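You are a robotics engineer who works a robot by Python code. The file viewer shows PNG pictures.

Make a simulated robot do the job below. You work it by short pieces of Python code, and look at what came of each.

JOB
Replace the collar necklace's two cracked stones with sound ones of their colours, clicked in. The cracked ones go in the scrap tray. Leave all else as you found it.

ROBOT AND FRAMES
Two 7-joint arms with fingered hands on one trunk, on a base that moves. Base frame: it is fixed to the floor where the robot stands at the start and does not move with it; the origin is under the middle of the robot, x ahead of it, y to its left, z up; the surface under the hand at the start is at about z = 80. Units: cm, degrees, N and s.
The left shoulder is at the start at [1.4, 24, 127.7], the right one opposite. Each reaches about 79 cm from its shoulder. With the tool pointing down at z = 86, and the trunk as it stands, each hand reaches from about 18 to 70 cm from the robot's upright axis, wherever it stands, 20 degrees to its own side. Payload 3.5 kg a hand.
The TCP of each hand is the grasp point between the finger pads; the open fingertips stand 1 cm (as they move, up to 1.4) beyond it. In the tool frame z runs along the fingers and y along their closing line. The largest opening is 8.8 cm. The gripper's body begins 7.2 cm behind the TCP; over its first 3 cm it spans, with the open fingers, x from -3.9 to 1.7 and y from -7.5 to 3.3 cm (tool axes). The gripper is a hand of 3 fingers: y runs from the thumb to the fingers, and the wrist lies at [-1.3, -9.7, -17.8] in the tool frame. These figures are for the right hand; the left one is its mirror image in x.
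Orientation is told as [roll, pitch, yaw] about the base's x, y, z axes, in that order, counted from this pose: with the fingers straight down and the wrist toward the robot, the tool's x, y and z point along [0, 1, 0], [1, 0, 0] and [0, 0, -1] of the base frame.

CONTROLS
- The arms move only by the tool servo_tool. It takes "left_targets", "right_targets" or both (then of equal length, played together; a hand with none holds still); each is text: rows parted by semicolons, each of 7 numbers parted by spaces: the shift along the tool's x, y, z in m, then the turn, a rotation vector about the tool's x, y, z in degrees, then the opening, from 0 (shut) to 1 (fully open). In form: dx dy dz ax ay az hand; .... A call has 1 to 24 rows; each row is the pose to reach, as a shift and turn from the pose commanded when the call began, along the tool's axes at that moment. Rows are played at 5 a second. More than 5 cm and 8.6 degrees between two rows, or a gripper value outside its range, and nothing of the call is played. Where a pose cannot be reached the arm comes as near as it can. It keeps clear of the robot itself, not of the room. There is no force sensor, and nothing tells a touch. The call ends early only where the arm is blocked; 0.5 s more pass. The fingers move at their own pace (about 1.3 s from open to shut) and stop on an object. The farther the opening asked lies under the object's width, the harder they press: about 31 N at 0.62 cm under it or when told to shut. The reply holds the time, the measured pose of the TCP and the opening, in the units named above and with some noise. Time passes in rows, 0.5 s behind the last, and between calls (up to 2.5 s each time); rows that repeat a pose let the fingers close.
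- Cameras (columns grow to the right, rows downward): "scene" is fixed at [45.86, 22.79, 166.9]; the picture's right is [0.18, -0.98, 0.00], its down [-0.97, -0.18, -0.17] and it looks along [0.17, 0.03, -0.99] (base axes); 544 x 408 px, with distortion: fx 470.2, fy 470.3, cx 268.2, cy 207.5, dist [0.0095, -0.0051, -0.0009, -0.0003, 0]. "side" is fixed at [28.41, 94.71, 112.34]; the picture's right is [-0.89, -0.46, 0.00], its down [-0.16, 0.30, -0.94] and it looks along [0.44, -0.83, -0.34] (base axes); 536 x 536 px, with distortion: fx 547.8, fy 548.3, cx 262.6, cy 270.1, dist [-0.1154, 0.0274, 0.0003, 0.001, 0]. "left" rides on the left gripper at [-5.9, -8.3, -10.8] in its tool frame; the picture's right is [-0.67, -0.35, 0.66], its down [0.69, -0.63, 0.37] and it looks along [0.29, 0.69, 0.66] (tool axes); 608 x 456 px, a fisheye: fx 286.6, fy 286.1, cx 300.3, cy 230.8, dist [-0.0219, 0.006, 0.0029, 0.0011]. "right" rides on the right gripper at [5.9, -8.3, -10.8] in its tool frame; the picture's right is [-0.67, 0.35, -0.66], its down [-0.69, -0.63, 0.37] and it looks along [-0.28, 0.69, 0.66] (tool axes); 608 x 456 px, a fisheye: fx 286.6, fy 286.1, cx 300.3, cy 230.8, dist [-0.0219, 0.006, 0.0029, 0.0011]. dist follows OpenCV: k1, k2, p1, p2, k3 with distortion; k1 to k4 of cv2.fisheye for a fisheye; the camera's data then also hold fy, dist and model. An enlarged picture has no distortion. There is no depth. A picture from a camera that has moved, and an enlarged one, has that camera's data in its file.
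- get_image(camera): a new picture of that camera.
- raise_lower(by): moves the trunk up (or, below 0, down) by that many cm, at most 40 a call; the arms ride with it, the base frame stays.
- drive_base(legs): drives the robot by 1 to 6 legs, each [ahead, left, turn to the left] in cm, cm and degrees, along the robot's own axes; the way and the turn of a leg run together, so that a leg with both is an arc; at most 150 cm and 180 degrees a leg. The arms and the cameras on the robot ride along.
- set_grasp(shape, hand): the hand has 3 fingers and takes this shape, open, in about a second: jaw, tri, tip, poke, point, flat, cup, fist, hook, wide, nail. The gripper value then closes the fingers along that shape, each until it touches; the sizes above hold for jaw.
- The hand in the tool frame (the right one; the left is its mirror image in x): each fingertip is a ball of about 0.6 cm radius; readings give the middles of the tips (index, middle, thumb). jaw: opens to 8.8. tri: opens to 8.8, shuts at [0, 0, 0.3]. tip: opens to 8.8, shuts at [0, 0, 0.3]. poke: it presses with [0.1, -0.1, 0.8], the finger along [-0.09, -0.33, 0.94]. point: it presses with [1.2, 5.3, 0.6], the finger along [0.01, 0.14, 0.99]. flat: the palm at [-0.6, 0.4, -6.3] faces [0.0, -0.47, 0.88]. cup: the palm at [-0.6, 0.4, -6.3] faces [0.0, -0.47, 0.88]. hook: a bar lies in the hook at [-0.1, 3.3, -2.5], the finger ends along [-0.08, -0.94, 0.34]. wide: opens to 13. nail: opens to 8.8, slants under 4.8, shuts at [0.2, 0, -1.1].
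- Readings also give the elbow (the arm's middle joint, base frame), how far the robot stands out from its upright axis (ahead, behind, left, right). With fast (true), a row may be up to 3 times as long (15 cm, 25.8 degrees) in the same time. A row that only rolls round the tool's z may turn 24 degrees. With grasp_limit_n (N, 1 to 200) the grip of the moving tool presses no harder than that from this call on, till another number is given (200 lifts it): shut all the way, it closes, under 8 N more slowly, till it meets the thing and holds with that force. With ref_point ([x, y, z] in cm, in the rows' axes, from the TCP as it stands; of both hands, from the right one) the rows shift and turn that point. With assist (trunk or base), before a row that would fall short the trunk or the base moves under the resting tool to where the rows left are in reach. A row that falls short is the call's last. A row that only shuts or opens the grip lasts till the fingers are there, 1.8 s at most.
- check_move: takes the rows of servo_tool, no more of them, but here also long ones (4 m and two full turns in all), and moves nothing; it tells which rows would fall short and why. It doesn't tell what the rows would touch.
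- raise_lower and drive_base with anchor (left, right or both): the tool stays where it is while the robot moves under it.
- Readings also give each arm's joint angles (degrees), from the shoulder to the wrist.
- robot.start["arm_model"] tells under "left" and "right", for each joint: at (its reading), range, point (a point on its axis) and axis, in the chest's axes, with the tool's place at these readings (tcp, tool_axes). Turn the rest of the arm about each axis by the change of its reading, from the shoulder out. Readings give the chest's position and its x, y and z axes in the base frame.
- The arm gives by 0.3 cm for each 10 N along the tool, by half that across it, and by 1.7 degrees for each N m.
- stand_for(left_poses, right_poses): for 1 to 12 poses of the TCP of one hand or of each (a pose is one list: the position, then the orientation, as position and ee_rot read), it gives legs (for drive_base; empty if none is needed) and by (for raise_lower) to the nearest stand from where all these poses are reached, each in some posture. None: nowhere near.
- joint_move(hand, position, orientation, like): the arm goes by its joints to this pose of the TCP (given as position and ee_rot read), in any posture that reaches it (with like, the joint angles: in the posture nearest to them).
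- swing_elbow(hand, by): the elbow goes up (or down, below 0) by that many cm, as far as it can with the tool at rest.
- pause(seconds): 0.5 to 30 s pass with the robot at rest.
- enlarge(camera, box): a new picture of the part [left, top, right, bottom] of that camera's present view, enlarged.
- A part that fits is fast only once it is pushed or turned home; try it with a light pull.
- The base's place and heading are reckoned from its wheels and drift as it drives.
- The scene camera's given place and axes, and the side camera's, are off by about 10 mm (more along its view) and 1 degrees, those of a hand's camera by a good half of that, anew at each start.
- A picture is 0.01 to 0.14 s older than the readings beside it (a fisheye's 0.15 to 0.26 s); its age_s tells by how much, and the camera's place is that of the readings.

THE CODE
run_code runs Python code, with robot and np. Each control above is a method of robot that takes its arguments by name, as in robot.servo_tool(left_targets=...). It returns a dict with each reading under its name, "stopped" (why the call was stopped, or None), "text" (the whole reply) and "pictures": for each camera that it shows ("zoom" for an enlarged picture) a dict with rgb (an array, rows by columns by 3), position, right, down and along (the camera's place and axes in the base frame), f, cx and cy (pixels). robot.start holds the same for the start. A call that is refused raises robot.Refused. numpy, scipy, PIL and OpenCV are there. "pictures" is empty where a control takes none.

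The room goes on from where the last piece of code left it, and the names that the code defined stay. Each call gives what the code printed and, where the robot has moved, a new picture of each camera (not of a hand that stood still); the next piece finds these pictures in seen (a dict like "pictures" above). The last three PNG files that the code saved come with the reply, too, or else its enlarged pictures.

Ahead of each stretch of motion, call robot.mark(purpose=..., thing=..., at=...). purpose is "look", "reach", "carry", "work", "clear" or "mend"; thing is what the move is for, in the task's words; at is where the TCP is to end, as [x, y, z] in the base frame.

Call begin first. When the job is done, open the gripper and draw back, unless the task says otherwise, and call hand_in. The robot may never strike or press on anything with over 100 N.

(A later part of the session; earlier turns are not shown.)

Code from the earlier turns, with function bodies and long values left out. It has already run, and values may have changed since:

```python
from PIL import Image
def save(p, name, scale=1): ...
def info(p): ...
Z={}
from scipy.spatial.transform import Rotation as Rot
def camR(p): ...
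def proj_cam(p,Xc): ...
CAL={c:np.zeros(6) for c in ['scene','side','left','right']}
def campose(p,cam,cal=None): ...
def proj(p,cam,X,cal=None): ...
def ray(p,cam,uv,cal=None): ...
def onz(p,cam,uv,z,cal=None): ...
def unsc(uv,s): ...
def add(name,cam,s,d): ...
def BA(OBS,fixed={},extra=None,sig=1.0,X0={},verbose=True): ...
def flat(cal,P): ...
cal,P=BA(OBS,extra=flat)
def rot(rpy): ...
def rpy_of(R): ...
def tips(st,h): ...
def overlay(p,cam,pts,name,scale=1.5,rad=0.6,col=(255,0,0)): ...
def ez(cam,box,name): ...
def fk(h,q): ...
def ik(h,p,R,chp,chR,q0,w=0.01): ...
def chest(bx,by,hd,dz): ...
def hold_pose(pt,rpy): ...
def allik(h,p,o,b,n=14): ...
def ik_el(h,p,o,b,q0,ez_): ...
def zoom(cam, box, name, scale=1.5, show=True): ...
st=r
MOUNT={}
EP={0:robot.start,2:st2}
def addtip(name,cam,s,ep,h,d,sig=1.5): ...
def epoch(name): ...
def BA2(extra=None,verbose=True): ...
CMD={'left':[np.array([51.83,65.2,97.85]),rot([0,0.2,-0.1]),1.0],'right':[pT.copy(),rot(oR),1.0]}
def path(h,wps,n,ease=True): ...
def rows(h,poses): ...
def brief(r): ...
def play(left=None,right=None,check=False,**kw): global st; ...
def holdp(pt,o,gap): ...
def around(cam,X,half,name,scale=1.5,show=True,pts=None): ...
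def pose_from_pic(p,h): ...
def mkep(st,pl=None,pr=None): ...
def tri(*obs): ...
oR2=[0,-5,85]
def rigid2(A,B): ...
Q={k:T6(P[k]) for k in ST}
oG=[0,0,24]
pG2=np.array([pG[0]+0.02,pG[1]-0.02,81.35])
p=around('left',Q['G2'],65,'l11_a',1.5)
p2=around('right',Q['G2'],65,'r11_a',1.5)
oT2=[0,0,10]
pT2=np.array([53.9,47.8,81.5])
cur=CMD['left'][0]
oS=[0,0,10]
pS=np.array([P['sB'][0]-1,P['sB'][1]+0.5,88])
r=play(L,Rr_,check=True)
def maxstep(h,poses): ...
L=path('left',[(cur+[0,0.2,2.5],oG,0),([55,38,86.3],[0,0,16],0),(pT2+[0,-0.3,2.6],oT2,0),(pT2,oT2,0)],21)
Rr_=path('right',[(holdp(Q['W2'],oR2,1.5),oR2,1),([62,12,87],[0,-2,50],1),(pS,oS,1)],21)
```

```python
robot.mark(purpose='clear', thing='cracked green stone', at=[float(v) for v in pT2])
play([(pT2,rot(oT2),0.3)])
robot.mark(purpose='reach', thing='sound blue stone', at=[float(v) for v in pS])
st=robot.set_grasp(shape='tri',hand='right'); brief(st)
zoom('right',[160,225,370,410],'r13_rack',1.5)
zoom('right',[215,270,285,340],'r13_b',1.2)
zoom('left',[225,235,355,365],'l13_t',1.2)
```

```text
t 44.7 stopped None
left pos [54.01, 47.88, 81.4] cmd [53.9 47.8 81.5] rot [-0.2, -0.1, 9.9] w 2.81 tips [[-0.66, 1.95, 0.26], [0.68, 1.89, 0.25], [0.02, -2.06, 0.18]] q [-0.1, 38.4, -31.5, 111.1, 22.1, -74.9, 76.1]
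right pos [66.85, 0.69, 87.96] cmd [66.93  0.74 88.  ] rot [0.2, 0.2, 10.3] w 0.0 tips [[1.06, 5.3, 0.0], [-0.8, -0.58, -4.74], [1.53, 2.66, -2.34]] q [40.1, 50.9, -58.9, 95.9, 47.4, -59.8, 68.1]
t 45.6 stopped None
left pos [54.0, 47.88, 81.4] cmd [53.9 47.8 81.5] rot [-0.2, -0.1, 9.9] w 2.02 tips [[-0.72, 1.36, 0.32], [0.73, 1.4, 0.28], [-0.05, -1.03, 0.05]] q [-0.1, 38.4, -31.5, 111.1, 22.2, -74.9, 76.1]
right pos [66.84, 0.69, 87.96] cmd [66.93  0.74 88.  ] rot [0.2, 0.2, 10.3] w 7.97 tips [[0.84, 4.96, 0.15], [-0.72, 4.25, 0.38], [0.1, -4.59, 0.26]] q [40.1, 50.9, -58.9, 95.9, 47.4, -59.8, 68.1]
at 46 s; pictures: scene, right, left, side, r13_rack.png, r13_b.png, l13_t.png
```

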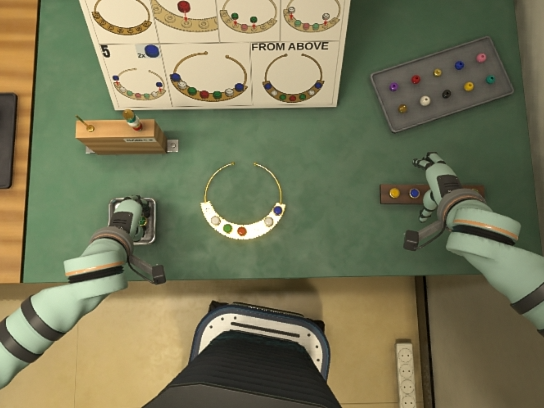

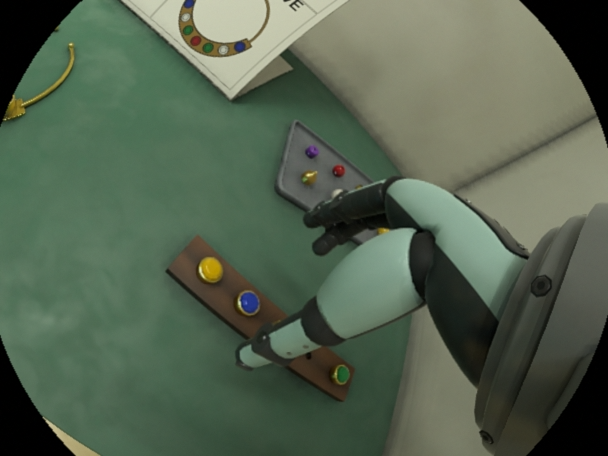

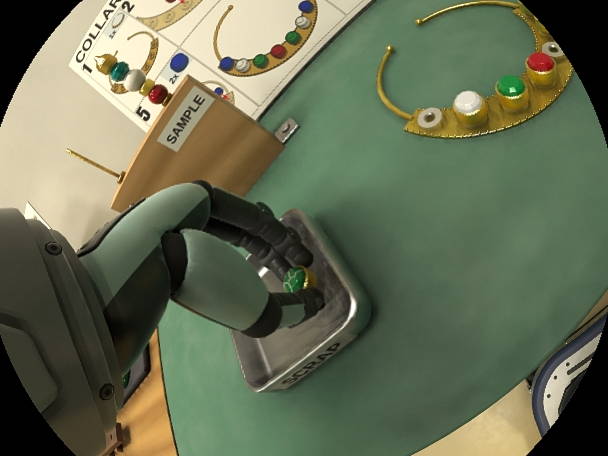

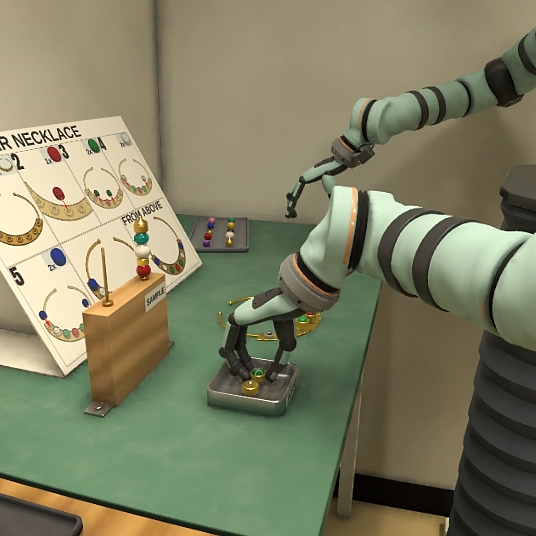

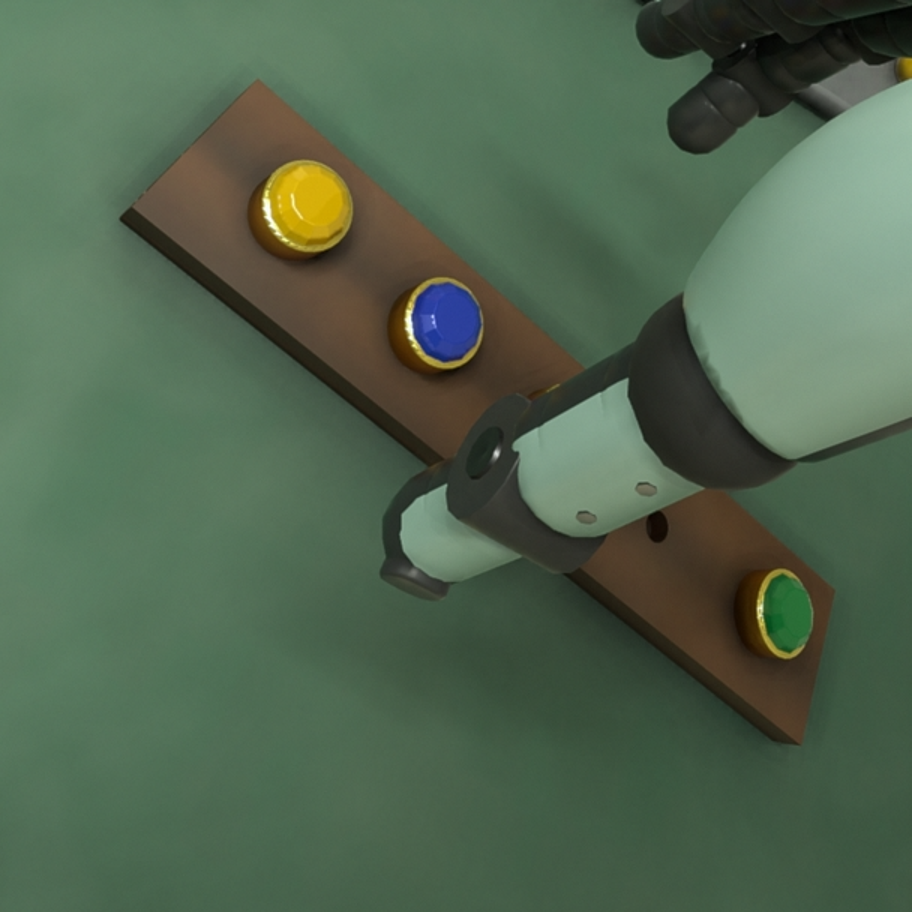

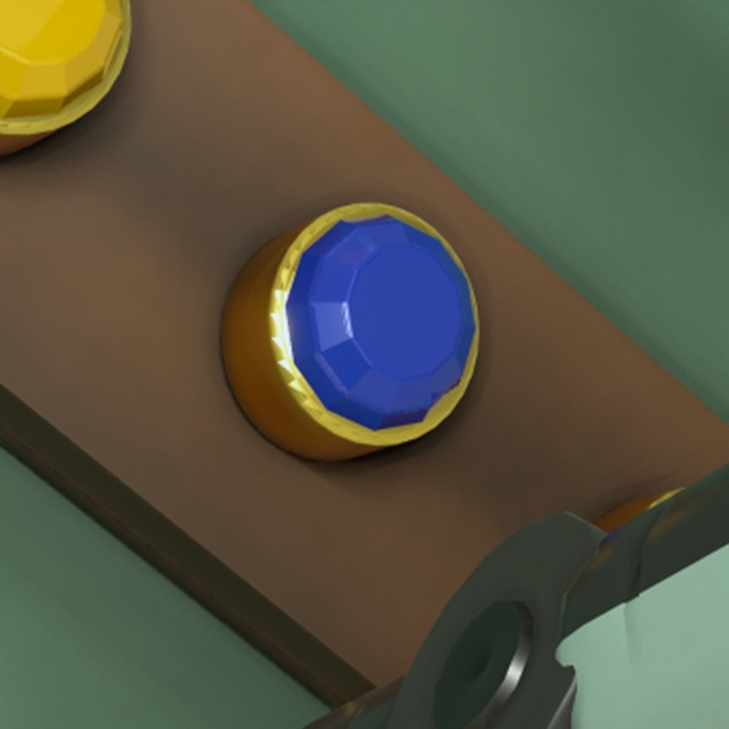

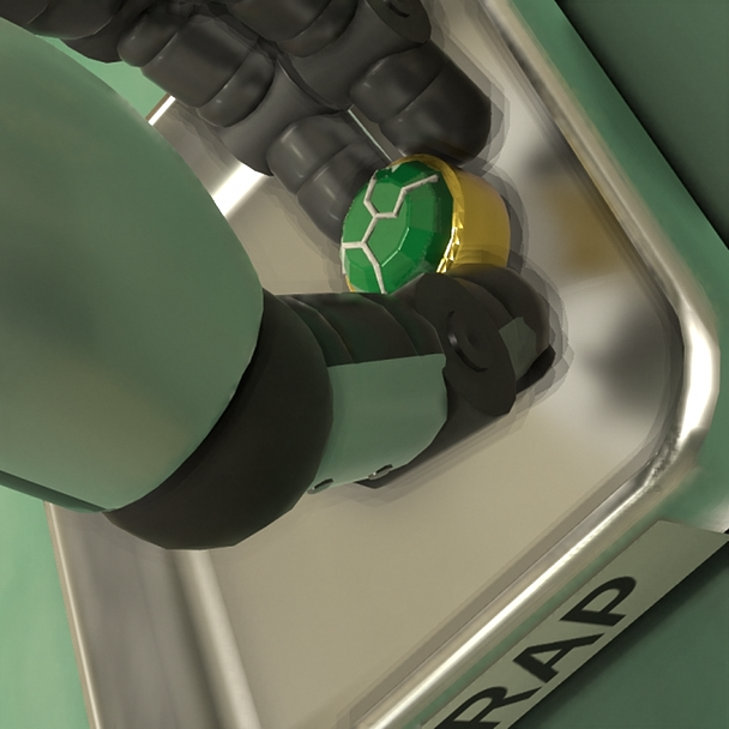

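```python
zoom('left',[225,235,355,365],'l13_t2',1.2)
zoom('side',[205,330,305,430],'d13_t',1.5)
r=robot.check_move(left_targets='0 0 0 0 0 0 0.3'); print(r['text'])
```

```text
every row is in reach
left fingertips at the last pose, as now bent (base frame): [[55.3, 47.3, 81.1], [55.1, 48.7, 81.1], [52.8, 47.5, 81.3]]
at 46 s; pictures: scene, side, l13_t2.png, d13_t.png
```

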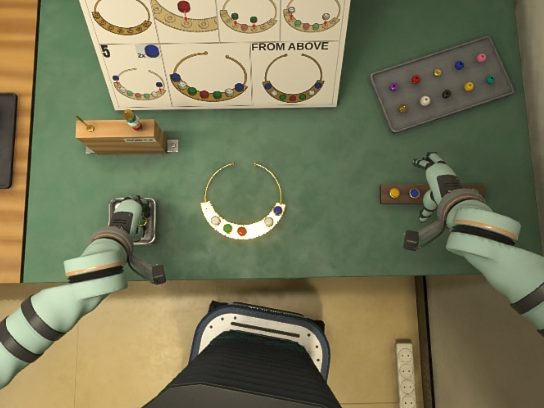

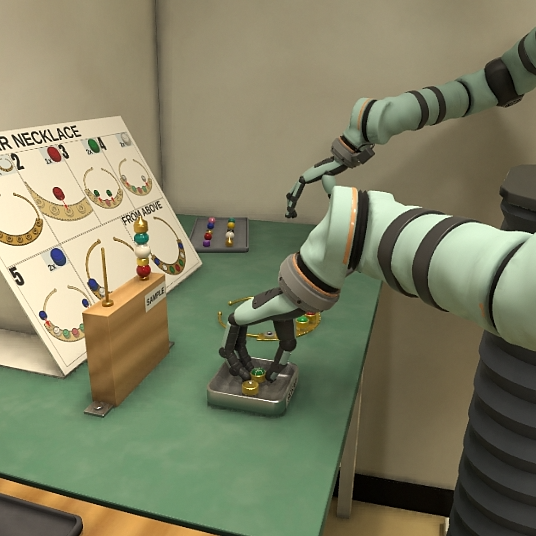

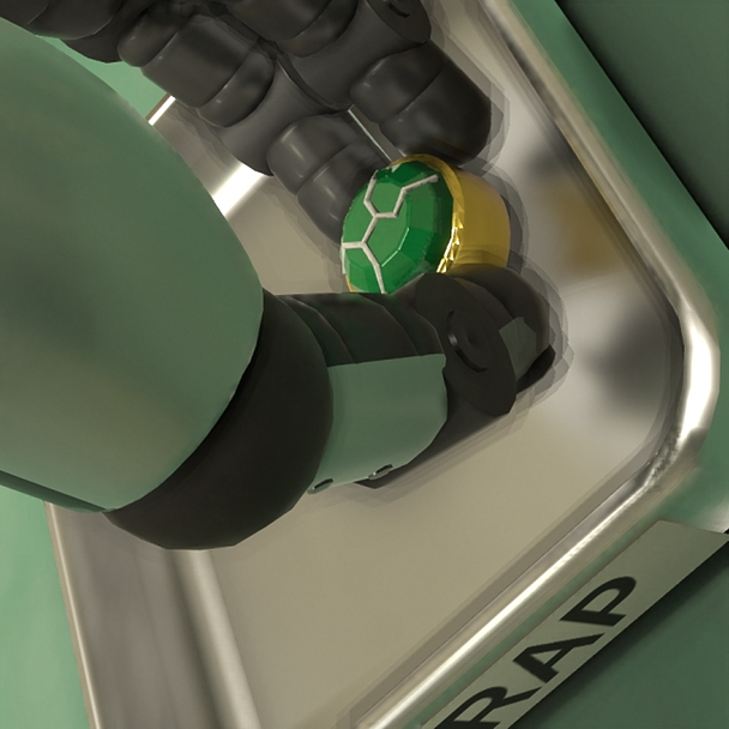

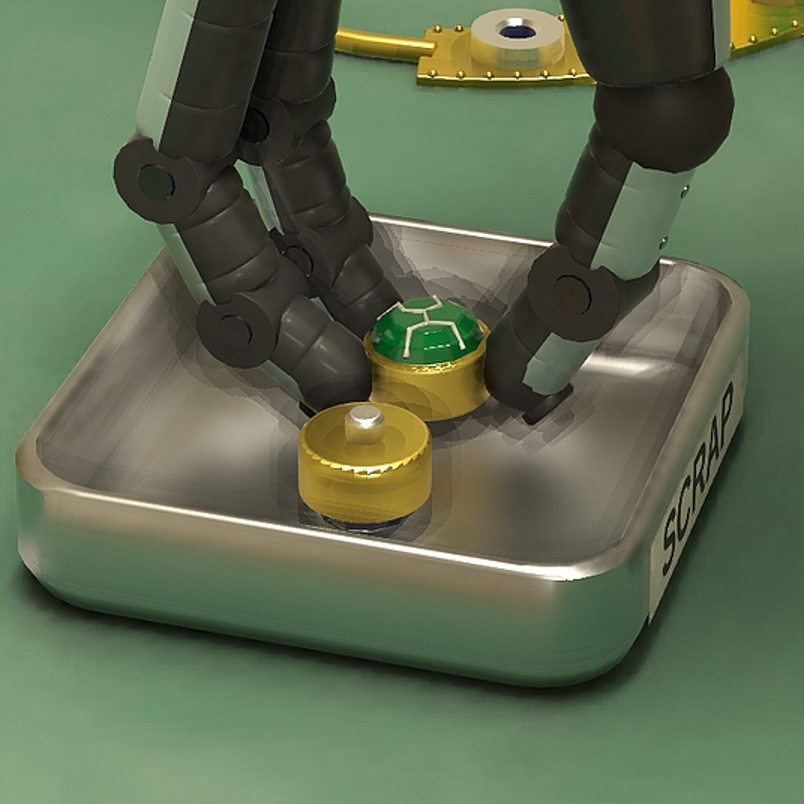

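```python
add('r13_rack','right',1.5,dict(sY=(315,200),sB=(454,315),sG=(793,612),hole=(657,526),k1=(258,79),k2=(133,205),k3=(835,591),k4=(802,744)))
add('r13_b','right',1.2,dict(sB=(405,311)))
cal,P2,G=BA2(flat); CAL.update(cal); P.update(P2)
for k in ['sB','sG','k1','k2','hole']: print(k,P[k])
robot.mark(purpose='clear', thing='cracked green stone', at=[38,52,90])
r=play([(pT2,rot(oT2),0.38)])
if r['left_width']>2.8:
    L=path('left',[(pT2+[0,0,3.6],oT2,0.38),([47,49.5,89],[0,0,5],0.38),([38,52,90],[0,0,0],0.38)],14)
    pB=np.array([P['sB'][0],P['sB'][1],82.7])
    Rr_=path('right',[(pB+[-0.2,0.1,2.5],oS,0.45),(pB,oS,0.34)],11); Rr_+=[Rr_[-1]]*3
    robot.mark(purpose='reach', thing='sound blue stone', at=[float(v) for v in pB])
    play(L,Rr_)
    p2=around('right',P['sB'],60,'r14_a',1.5,show=False)
    EP[14]=mkep(st,None,p2); print(EP[14]['right_position'],EP[14]['right_ee_rot'])
    TT=np.r_[tips(EP[14],'right'),[P['sB']]]; overlay(p2,'right',TT,'r14_a.png',1.5,rad=0.55)
    around('side',P['sB'],45,'d14_a',2,pts=TT)
```

```text
rms 0.9073614590321059 od [ 0.06  0.02 -0.21]
  big ('r0_rt', 'right', 0) [-2.04  1.07]
  big ('r2_neck', 'right', 0) [1.72 2.28]
  big ('d2_rt', 'right', 0) [-0.47 -3.27]
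  big ('d2_lt', 'left', 2) [-1.4  -1.93]
  big ('l2_lt', 'left', 2) [-3.28 -0.78]
  big ('d3_a', 'left', 1) [-0.04 -2.88]
  big ('d3_a', 'right', 2) [1.21 2.36]
  big ('l3_a', 'left', 1) [-0.21 -3.97]
  big ('l3_a', 'left', 2) [-2.34  4.  ]
  big ('r3_a', 'left', 2) [-2.35 -2.47]
  big ('r3_a', 'left', 0) [-0.47  4.12]
(0, 'left') [-0.   -0.02  0.02 -0.09 -0.03 -0.06]
(0, 'right') [0.   0.02 0.05 0.18 0.03 0.01]
(1, 'left') [ 0.02 -0.01 -0.04  0.12  0.01  0.04]
(1, 'right') [-0.01 -0.03 -0.07 -0.01  0.   -0.04]
(2, 'left') [-0.02  0.02  0.02  0.   -0.12  0.01]
(2, 'right') [-0.02 -0.03  0.03 -0.09 -0.07 -0.02]
(3, 'left') [ 0.03 -0.05 -0.01 -0.03  0.04  0.03]
(3, 'right') [-0.    0.05  0.04 -0.01  0.04  0.04]
(13, 'right') [-0.01  0.05 -0.03  0.04  0.02  0.05]
scene [-0.7  -0.1   1.21  0.14  0.18  0.08]
side [-0.98 -0.11 -0.63  0.23  0.22 -0.49]
left [ 0.21 -0.25 -0.75 -0.12  0.06  0.48]
right [ 0.3  -0.19 -0.15  0.06 -0.64  0.29]
sB [67.95  0.17 82.05]
sG [ 69.72 -10.44  82.04]
k1 [68.74  6.29 80.86]
k2 [65.19  5.7  80.87]
hole [69.15 -6.92 80.9 ]
t 47.2 stopped None
left pos [54.01, 47.87, 81.44] cmd [53.9 47.8 81.5] rot [-0.2, -0.1, 9.9] w 3.16 tips [[-0.72, 2.22, 0.37], [0.68, 2.3, 0.27], [0.0, -2.32, 0.32]] q [0.0, 38.4, -31.5, 111.2, 22.3, -75.0, 76.1]
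right pos [66.85, 0.68, 87.96] cmd [66.93  0.74 88.  ] rot [0.2, 0.2, 10.3] w 8.15 tips [[0.84, 4.96, 0.15], [-0.69, 4.94, 0.27], [0.02, -5.05, 0.09]] q [40.1, 50.8, -58.9, 95.9, 47.4, -59.8, 68.1]
t 51.6 stopped None
left pos [37.83, 52.07, 89.92] cmd [38. 52. 90.] rot [-0.3, -0.3, 0.2] w 3.32 tips [[-0.72, 2.22, 0.37], [0.68, 2.3, 0.27], [0.0, -2.32, 0.32]] q [-34.7, 61.0, -18.1, 143.4, 19.6, -64.0, 73.3]
right pos [67.94, 0.12, 82.79] cmd [67.95  0.17 82.7 ] rot [0.2, 0.2, 10.3] w 3.06 tips [[0.72, 2.08, 0.27], [-0.82, 2.11, 0.27], [0.01, -2.08, 0.2]] q [39.0, 45.7, -61.4, 84.1, 42.4, -49.9, 63.3]
[68.03  0.07 82.8 ] [ 0.37  0.25 10.34]
at 52 s; pictures: scene, right, left, side, r14_a.png, d14_a.png
```

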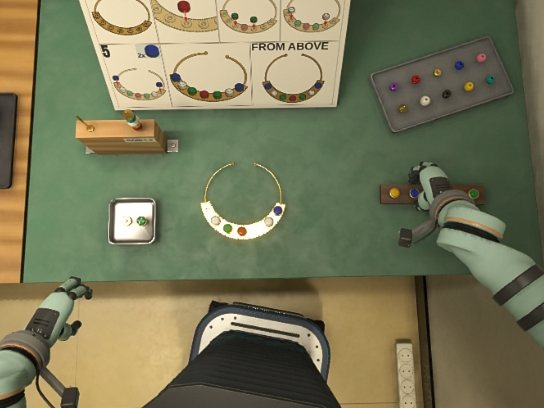

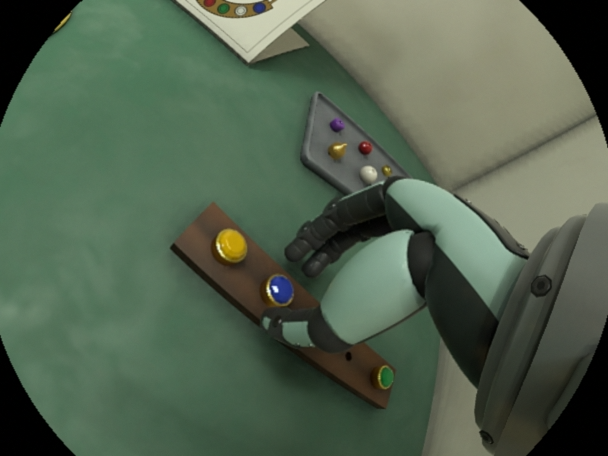

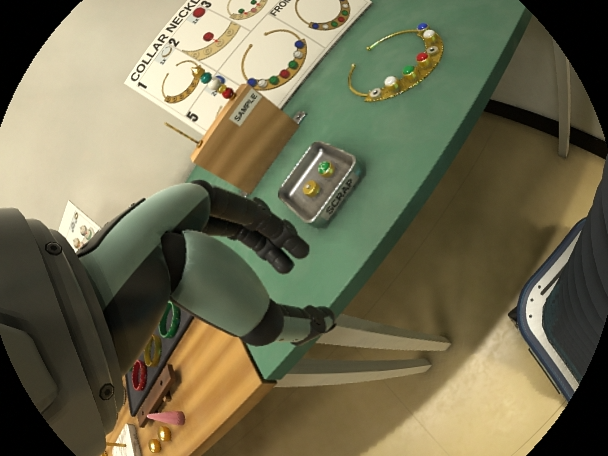

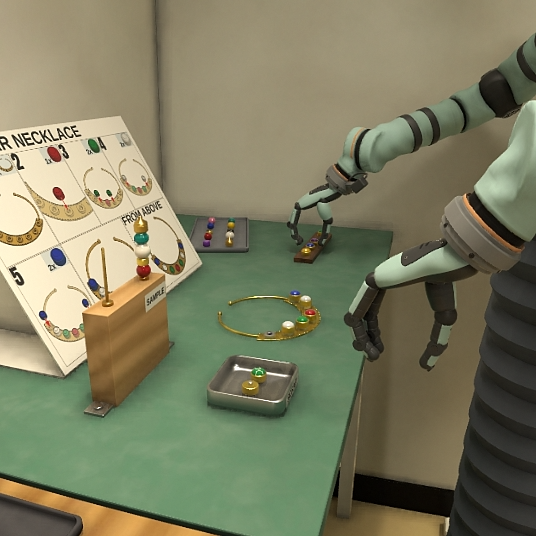

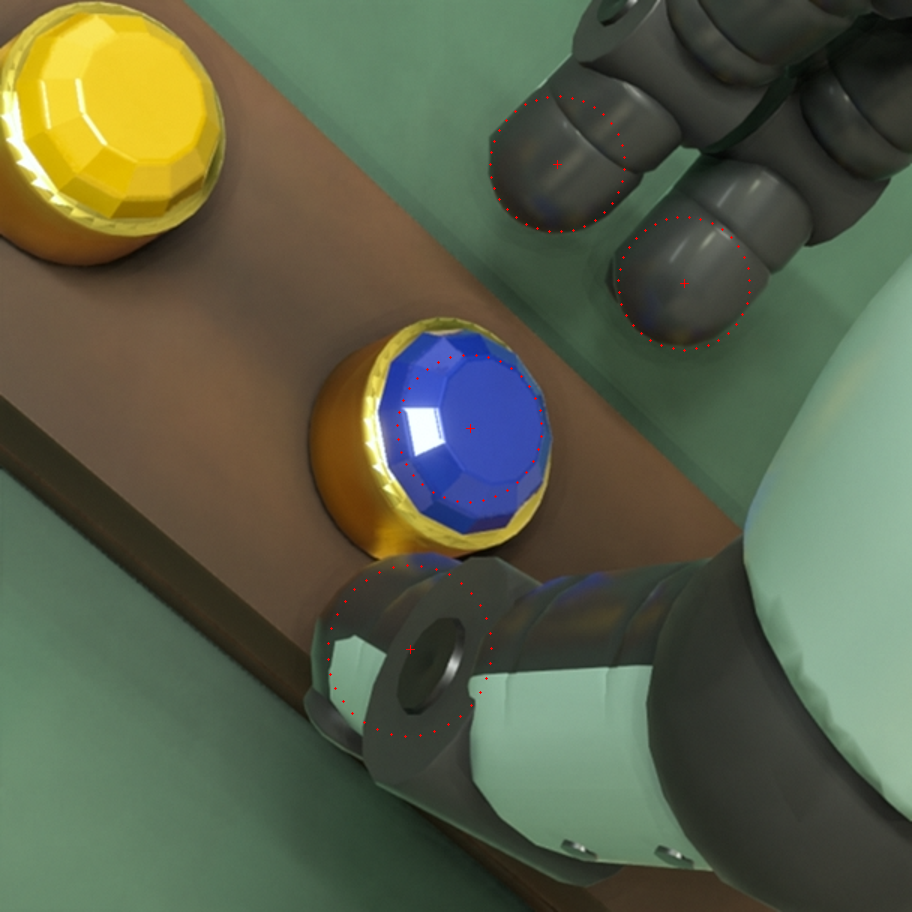

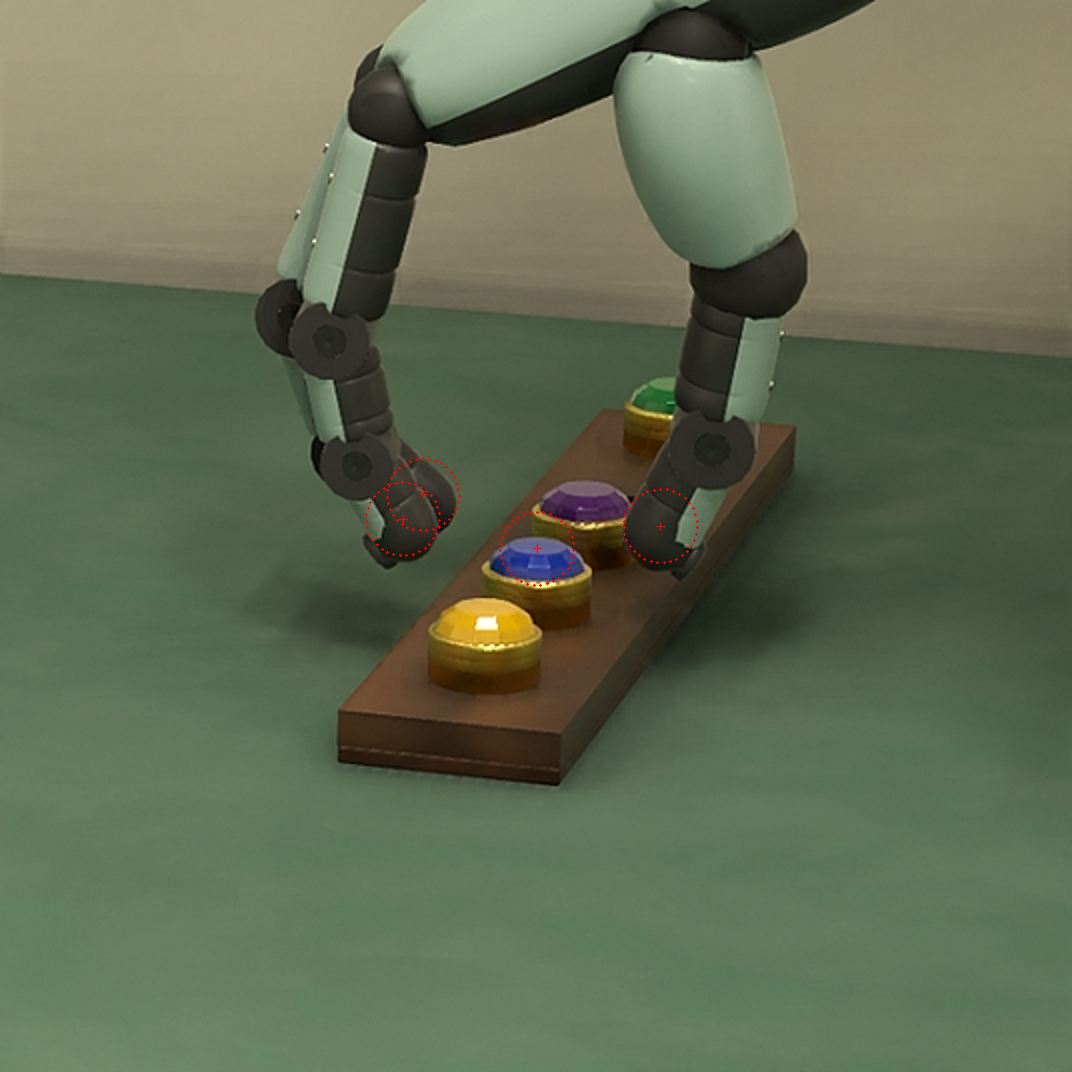

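```python
def toolray(p,h,uv):
    c=CAL[h]; m=MOUNT[h]
    C=m[0]+m[1]@c[:3]; R=m[1]@Rot.from_rotvec(np.radians(c[3:])).as_matrix()
    d=R@np.array([(uv[0]-p['cx'])/p['f'],(uv[1]-p['cy'])/p['f'],1.]); return C,d/np.linalg.norm(d)
def tool_at_z(p,h,uv,z):
    C,d=toolray(p,h,uv); return C+d*(z-C[2])/d[2]
for z in (0.6,0.7,0.8): print(tool_at_z(Z['r14_a'],'right',unsc((491,419),1.5),z))
print('tips',[tool_at_z(Z['r14_a'],'right',unsc(uv,1.5),z) for uv,z in (((557,165),0.27),((685,279),0.27),((400,640),0.2))])
print('stone z in tool', 82.77-82.05)
```

```text
[0.05 0.03 0.6 ]
[0.  0.1 0.7]
[-0.05  0.17  0.8 ]
tips [array([0.72, 2.07, 0.27]), array([-0.82,  2.15,  0.27]), array([ 0.11, -2.07,  0.2 ])]
stone z in tool 0.7199999999999989
at 52 s; pictures: none, as the robot has not moved
```

```python
oS2=[0,-2,10]
pB2=np.array([pB[0]+0.03,pB[1]+0.03,81.80])
robot.mark(purpose='reach', thing='sound blue stone', at=[float(v) for v in pB2])
play(None,path('right',[(pB2,oS2,0.27)],4))
p2=around('right',P['sB'],60,'r15_a',1.5)
EP[15]=mkep(st,None,p2); print(EP[15]['right_position'],EP[15]['right_ee_rot'])
p=around('side',P['sB'],45,'d15_a',2,show=False)
def crop(p,box,name,s=4):
    im=Image.fromarray(p['rgb'].astype(np.uint8)).crop(box); im.resize((im.width*s,im.height*s),Image.BICUBIC).save(name)
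crop(p,(150,190,400,400),'c.png')
```

```text
t 52.9 stopped None
left pos [37.82, 52.08, 89.92] cmd [38. 52. 90.] rot [-0.3, -0.3, 0.2] w 3.32 tips [[-0.72, 2.22, 0.37], [0.68, 2.3, 0.27], [0.0, -2.32, 0.32]] q [-34.7, 61.0, -18.1, 143.3, 19.6, -64.0, 73.3]
right pos [67.95, 0.23, 81.98] cmd [67.98  0.2  81.8 ] rot [0.1, -1.9, 10.0] w 2.11 tips [[0.77, 1.65, 0.41], [-0.79, 1.82, 0.37], [0.07, -1.69, 0.21]] q [37.2, 44.7, -60.5, 83.3, 37.5, -47.9, 64.7]
[68.06  0.13 81.87] [ 0.24 -1.83 10.01]
at 53 s; pictures: scene, right, side, r15_a.png, c.png
```

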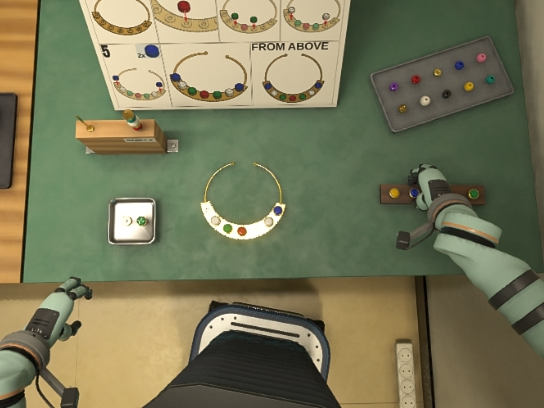

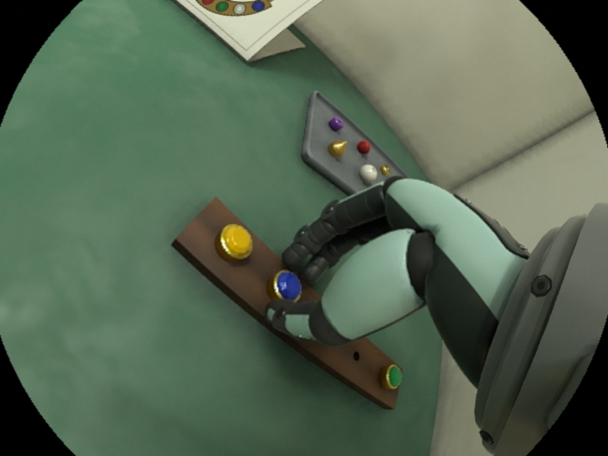

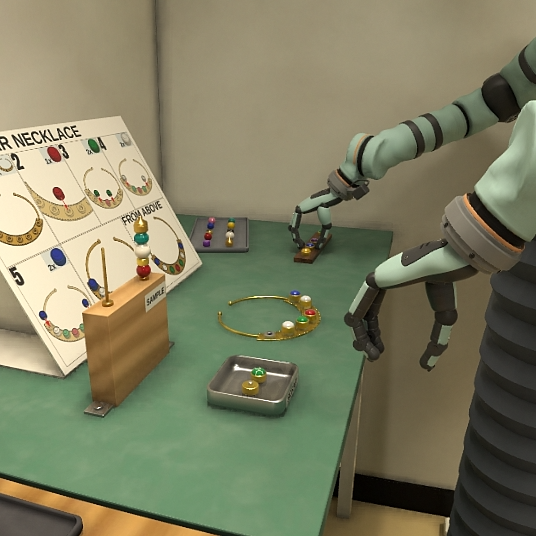

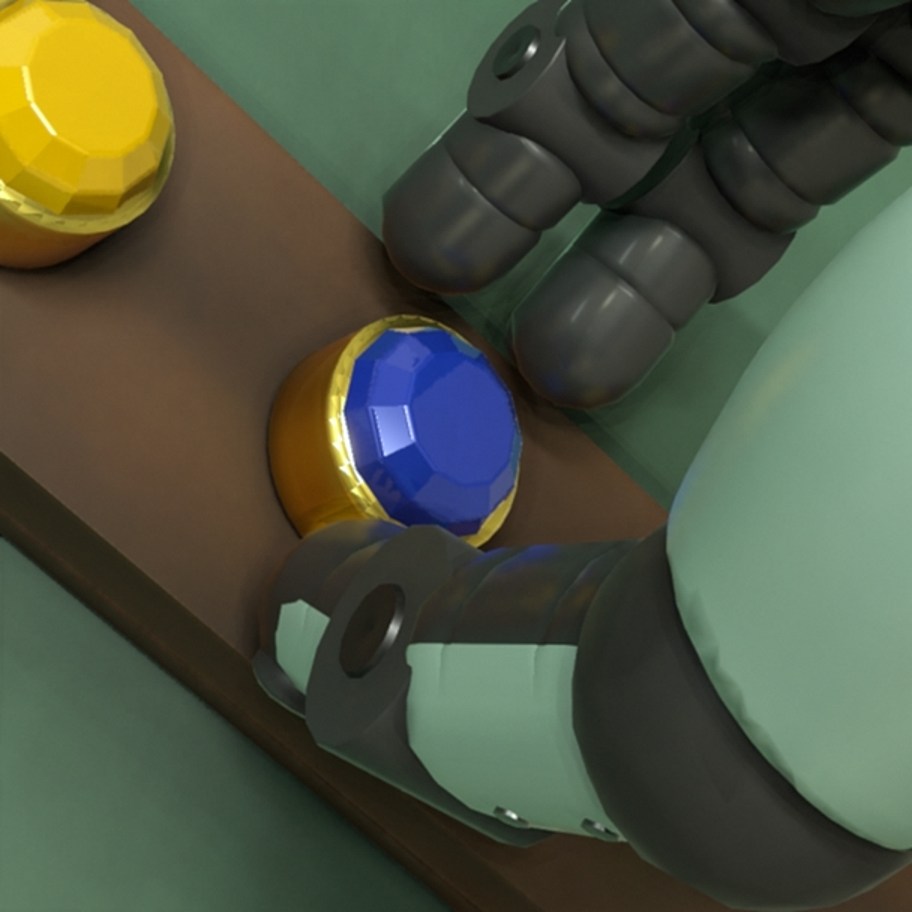

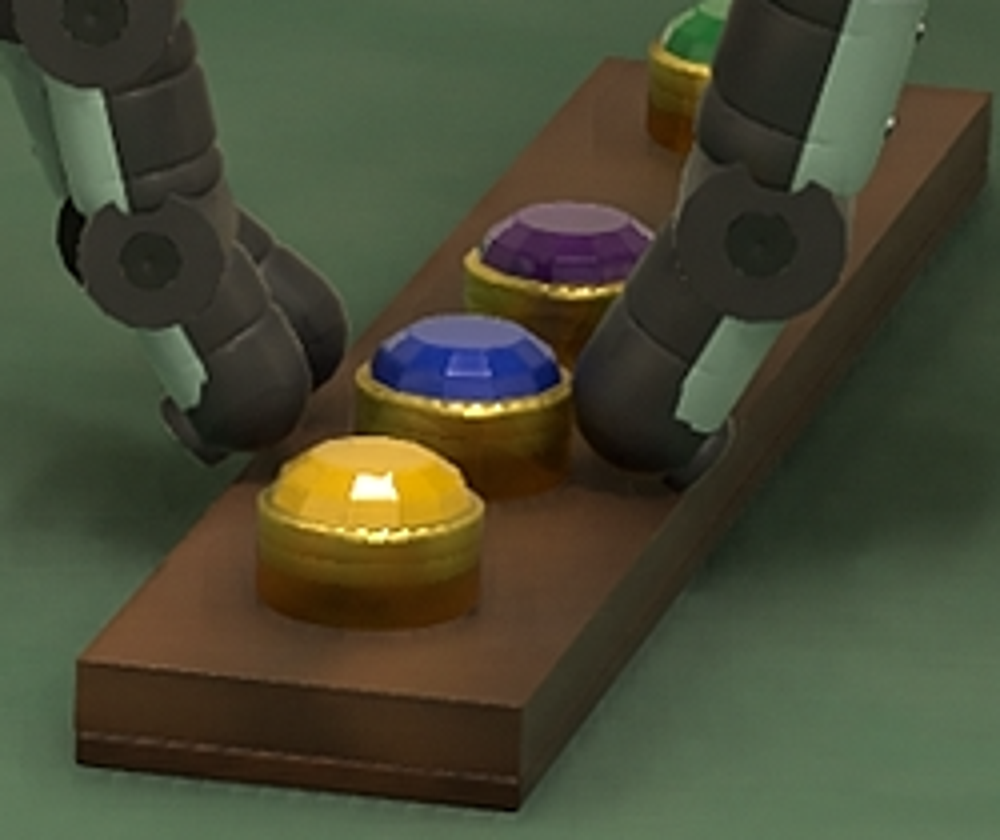

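```python
Ry=rot(oS2)[:,1]*[1,1,0]
pB3=pB2-0.13*Ry+[0,0,-0.17]
robot.mark(purpose='reach', thing='sound blue stone', at=[float(v) for v in pB3])
Rr_=[(pB2-0.13*Ry,rot(oS2),0.215),(pB2-0.13*Ry+[0,0,-0.08],rot(oS2),0.215),(pB3,rot(oS2),0.215),(pB3,rot(oS2),0.0)]
play(None,Rr_,grasp_limit_n=5)
p2=around('right',P['sB'],60,'r16_a',1.5)
EP[16]=mkep(st,None,p2); print(EP[16]['right_position'],EP[16]['right_ee_rot'])
p=around('side',P['sB'],45,'d16_a',2,show=False)
crop(p,(150,190,400,400),'c.png')
```

```text
t 54.2 stopped None
left pos [37.78, 52.22, 89.91] cmd [38. 52. 90.] rot [-0.3, -0.3, 0.2] w 3.32 tips [[-0.72, 2.22, 0.37], [0.68, 2.3, 0.27], [0.0, -2.32, 0.32]] q [-34.7, 61.0, -18.1, 143.3, 19.6, -64.0, 73.3]
right pos [67.9, 0.25, 81.92] cmd [67.85  0.18 81.63] rot [0.1, -1.8, 10.0] w 1.47 tips [[0.71, 1.29, 0.33], [-0.77, 1.2, 0.23], [-0.03, -1.3, 0.21]] q [37.0, 44.7, -60.5, 83.3, 37.5, -47.8, 64.6]
[67.91  0.18 81.85] [ 0.29 -1.71 10.03]
at 54 s; pictures: scene, right, side, r16_a.png, c.png
```

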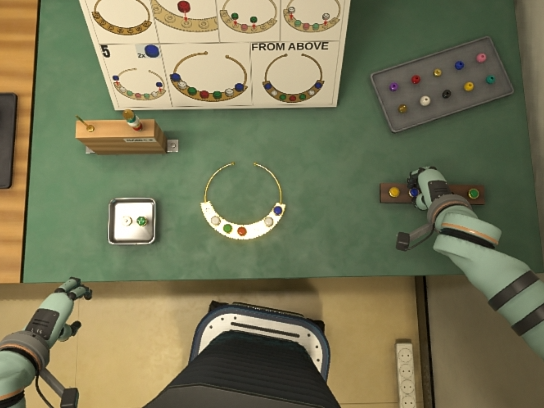

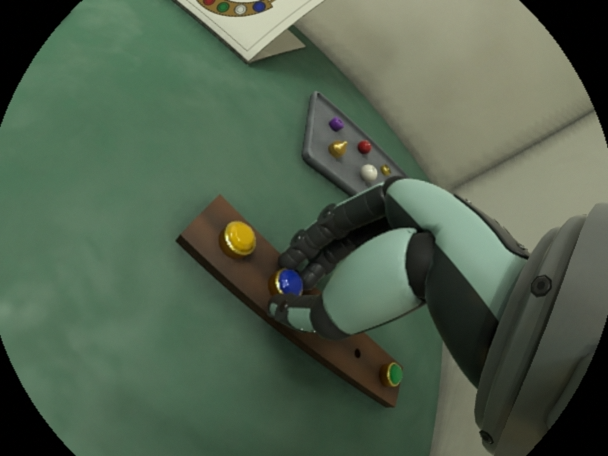

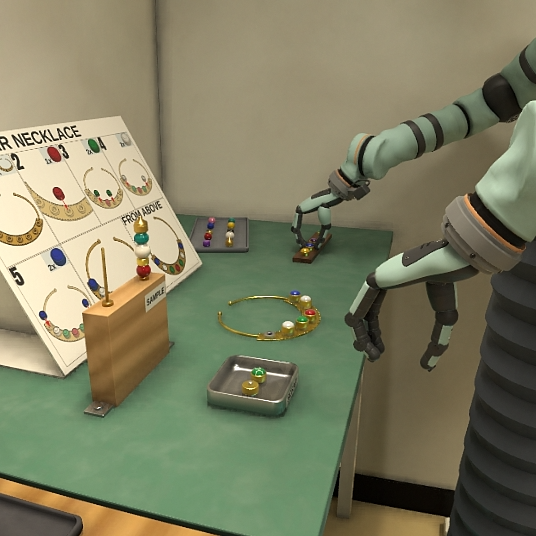

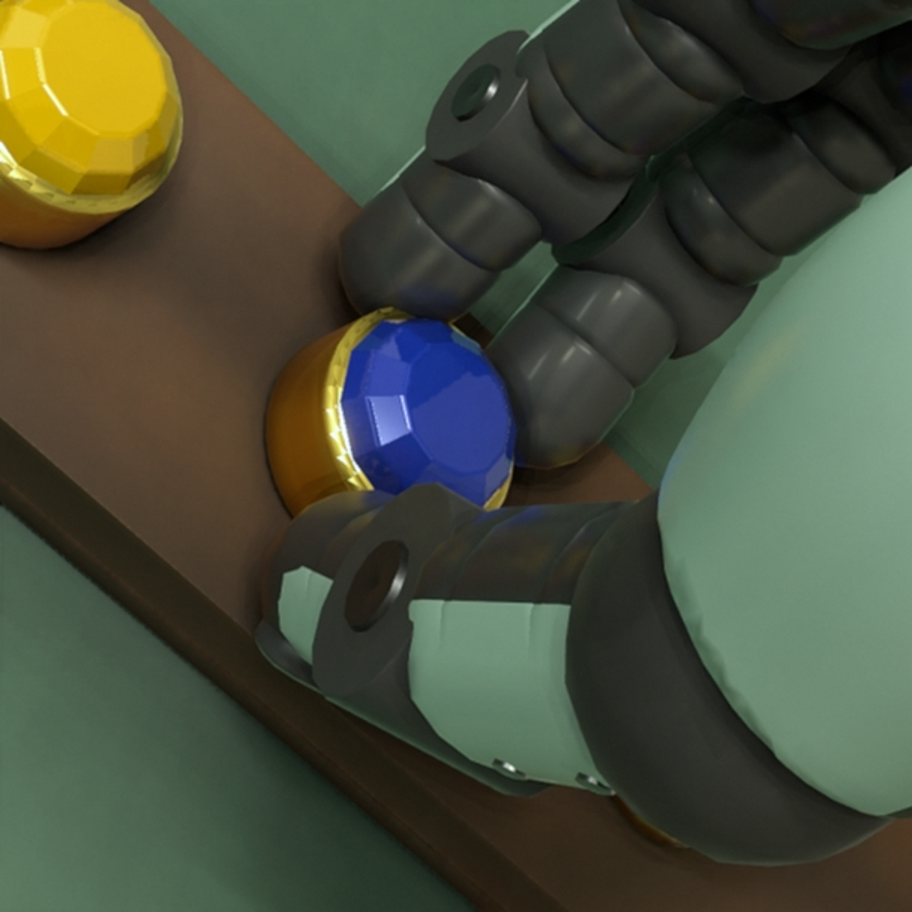

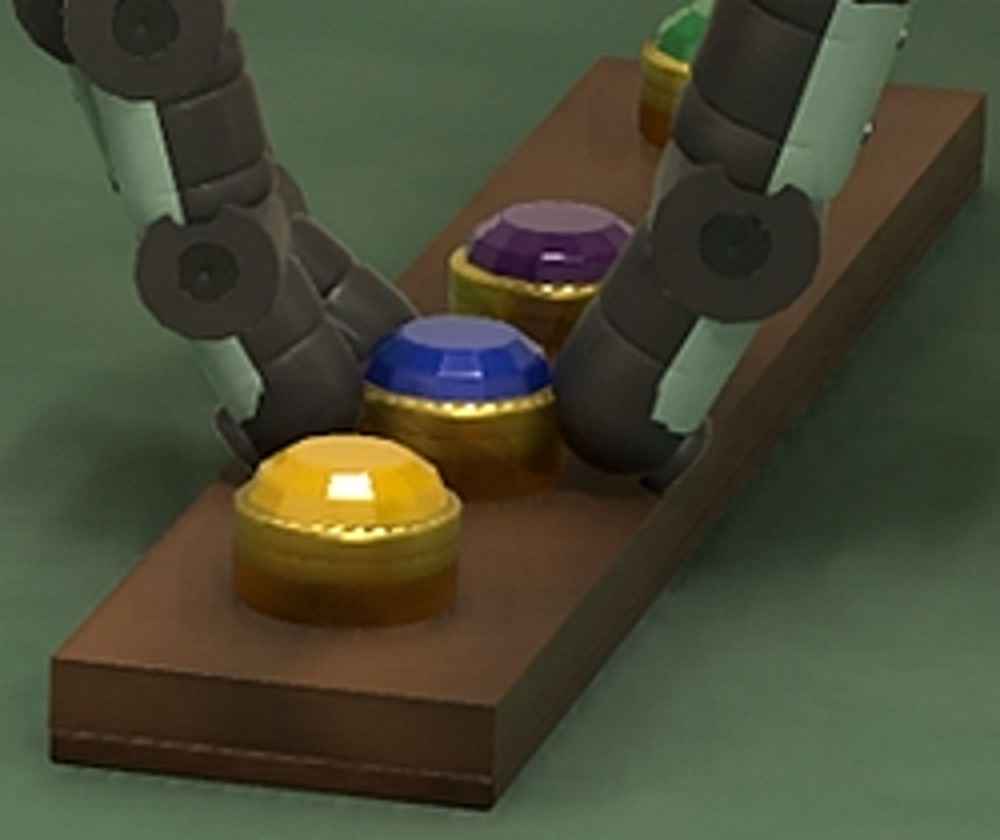

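```python
robot.mark(purpose='carry', thing='sound blue stone', at=[float(v) for v in pB3+[0,0,1.6]])
Rr_=[(pB3+[0,0,z],rot(oS2),0.0) for z in (0.25,0.55,0.9,1.3,1.6)]
play(None,Rr_)
p2=around('right',P['sB']+[0,0,1.2],60,'r17_a',1.5)
EP[17]=mkep(st,None,p2); print(EP[17]['right_position'],EP[17]['right_ee_rot'])
p=around('side',P['sB'],45,'d17_a',2,show=False)
crop(p,(150,150,400,360),'c.png')
```

```text
t 55.5 stopped None
left pos [37.94, 52.06, 89.86] cmd [38. 52. 90.] rot [-0.3, -0.2, 0.2] w 3.32 tips [[-0.72, 2.22, 0.37], [0.68, 2.3, 0.27], [0.0, -2.32, 0.32]] q [-34.7, 61.0, -18.1, 143.4, 19.7, -64.0, 73.3]
right pos [67.83, 0.15, 83.33] cmd [67.85  0.18 83.23] rot [0.1, -1.9, 9.9] w 1.46 tips [[0.71, 1.29, 0.33], [-0.77, 1.2, 0.23], [-0.16, -1.19, 0.2]] q [37.3, 46.2, -59.8, 86.3, 38.9, -50.2, 65.3]
[67.9   0.18 83.26] [ 0.26 -1.76  9.97]
at 56 s; pictures: scene, right, side, r17_a.png, c.png
```

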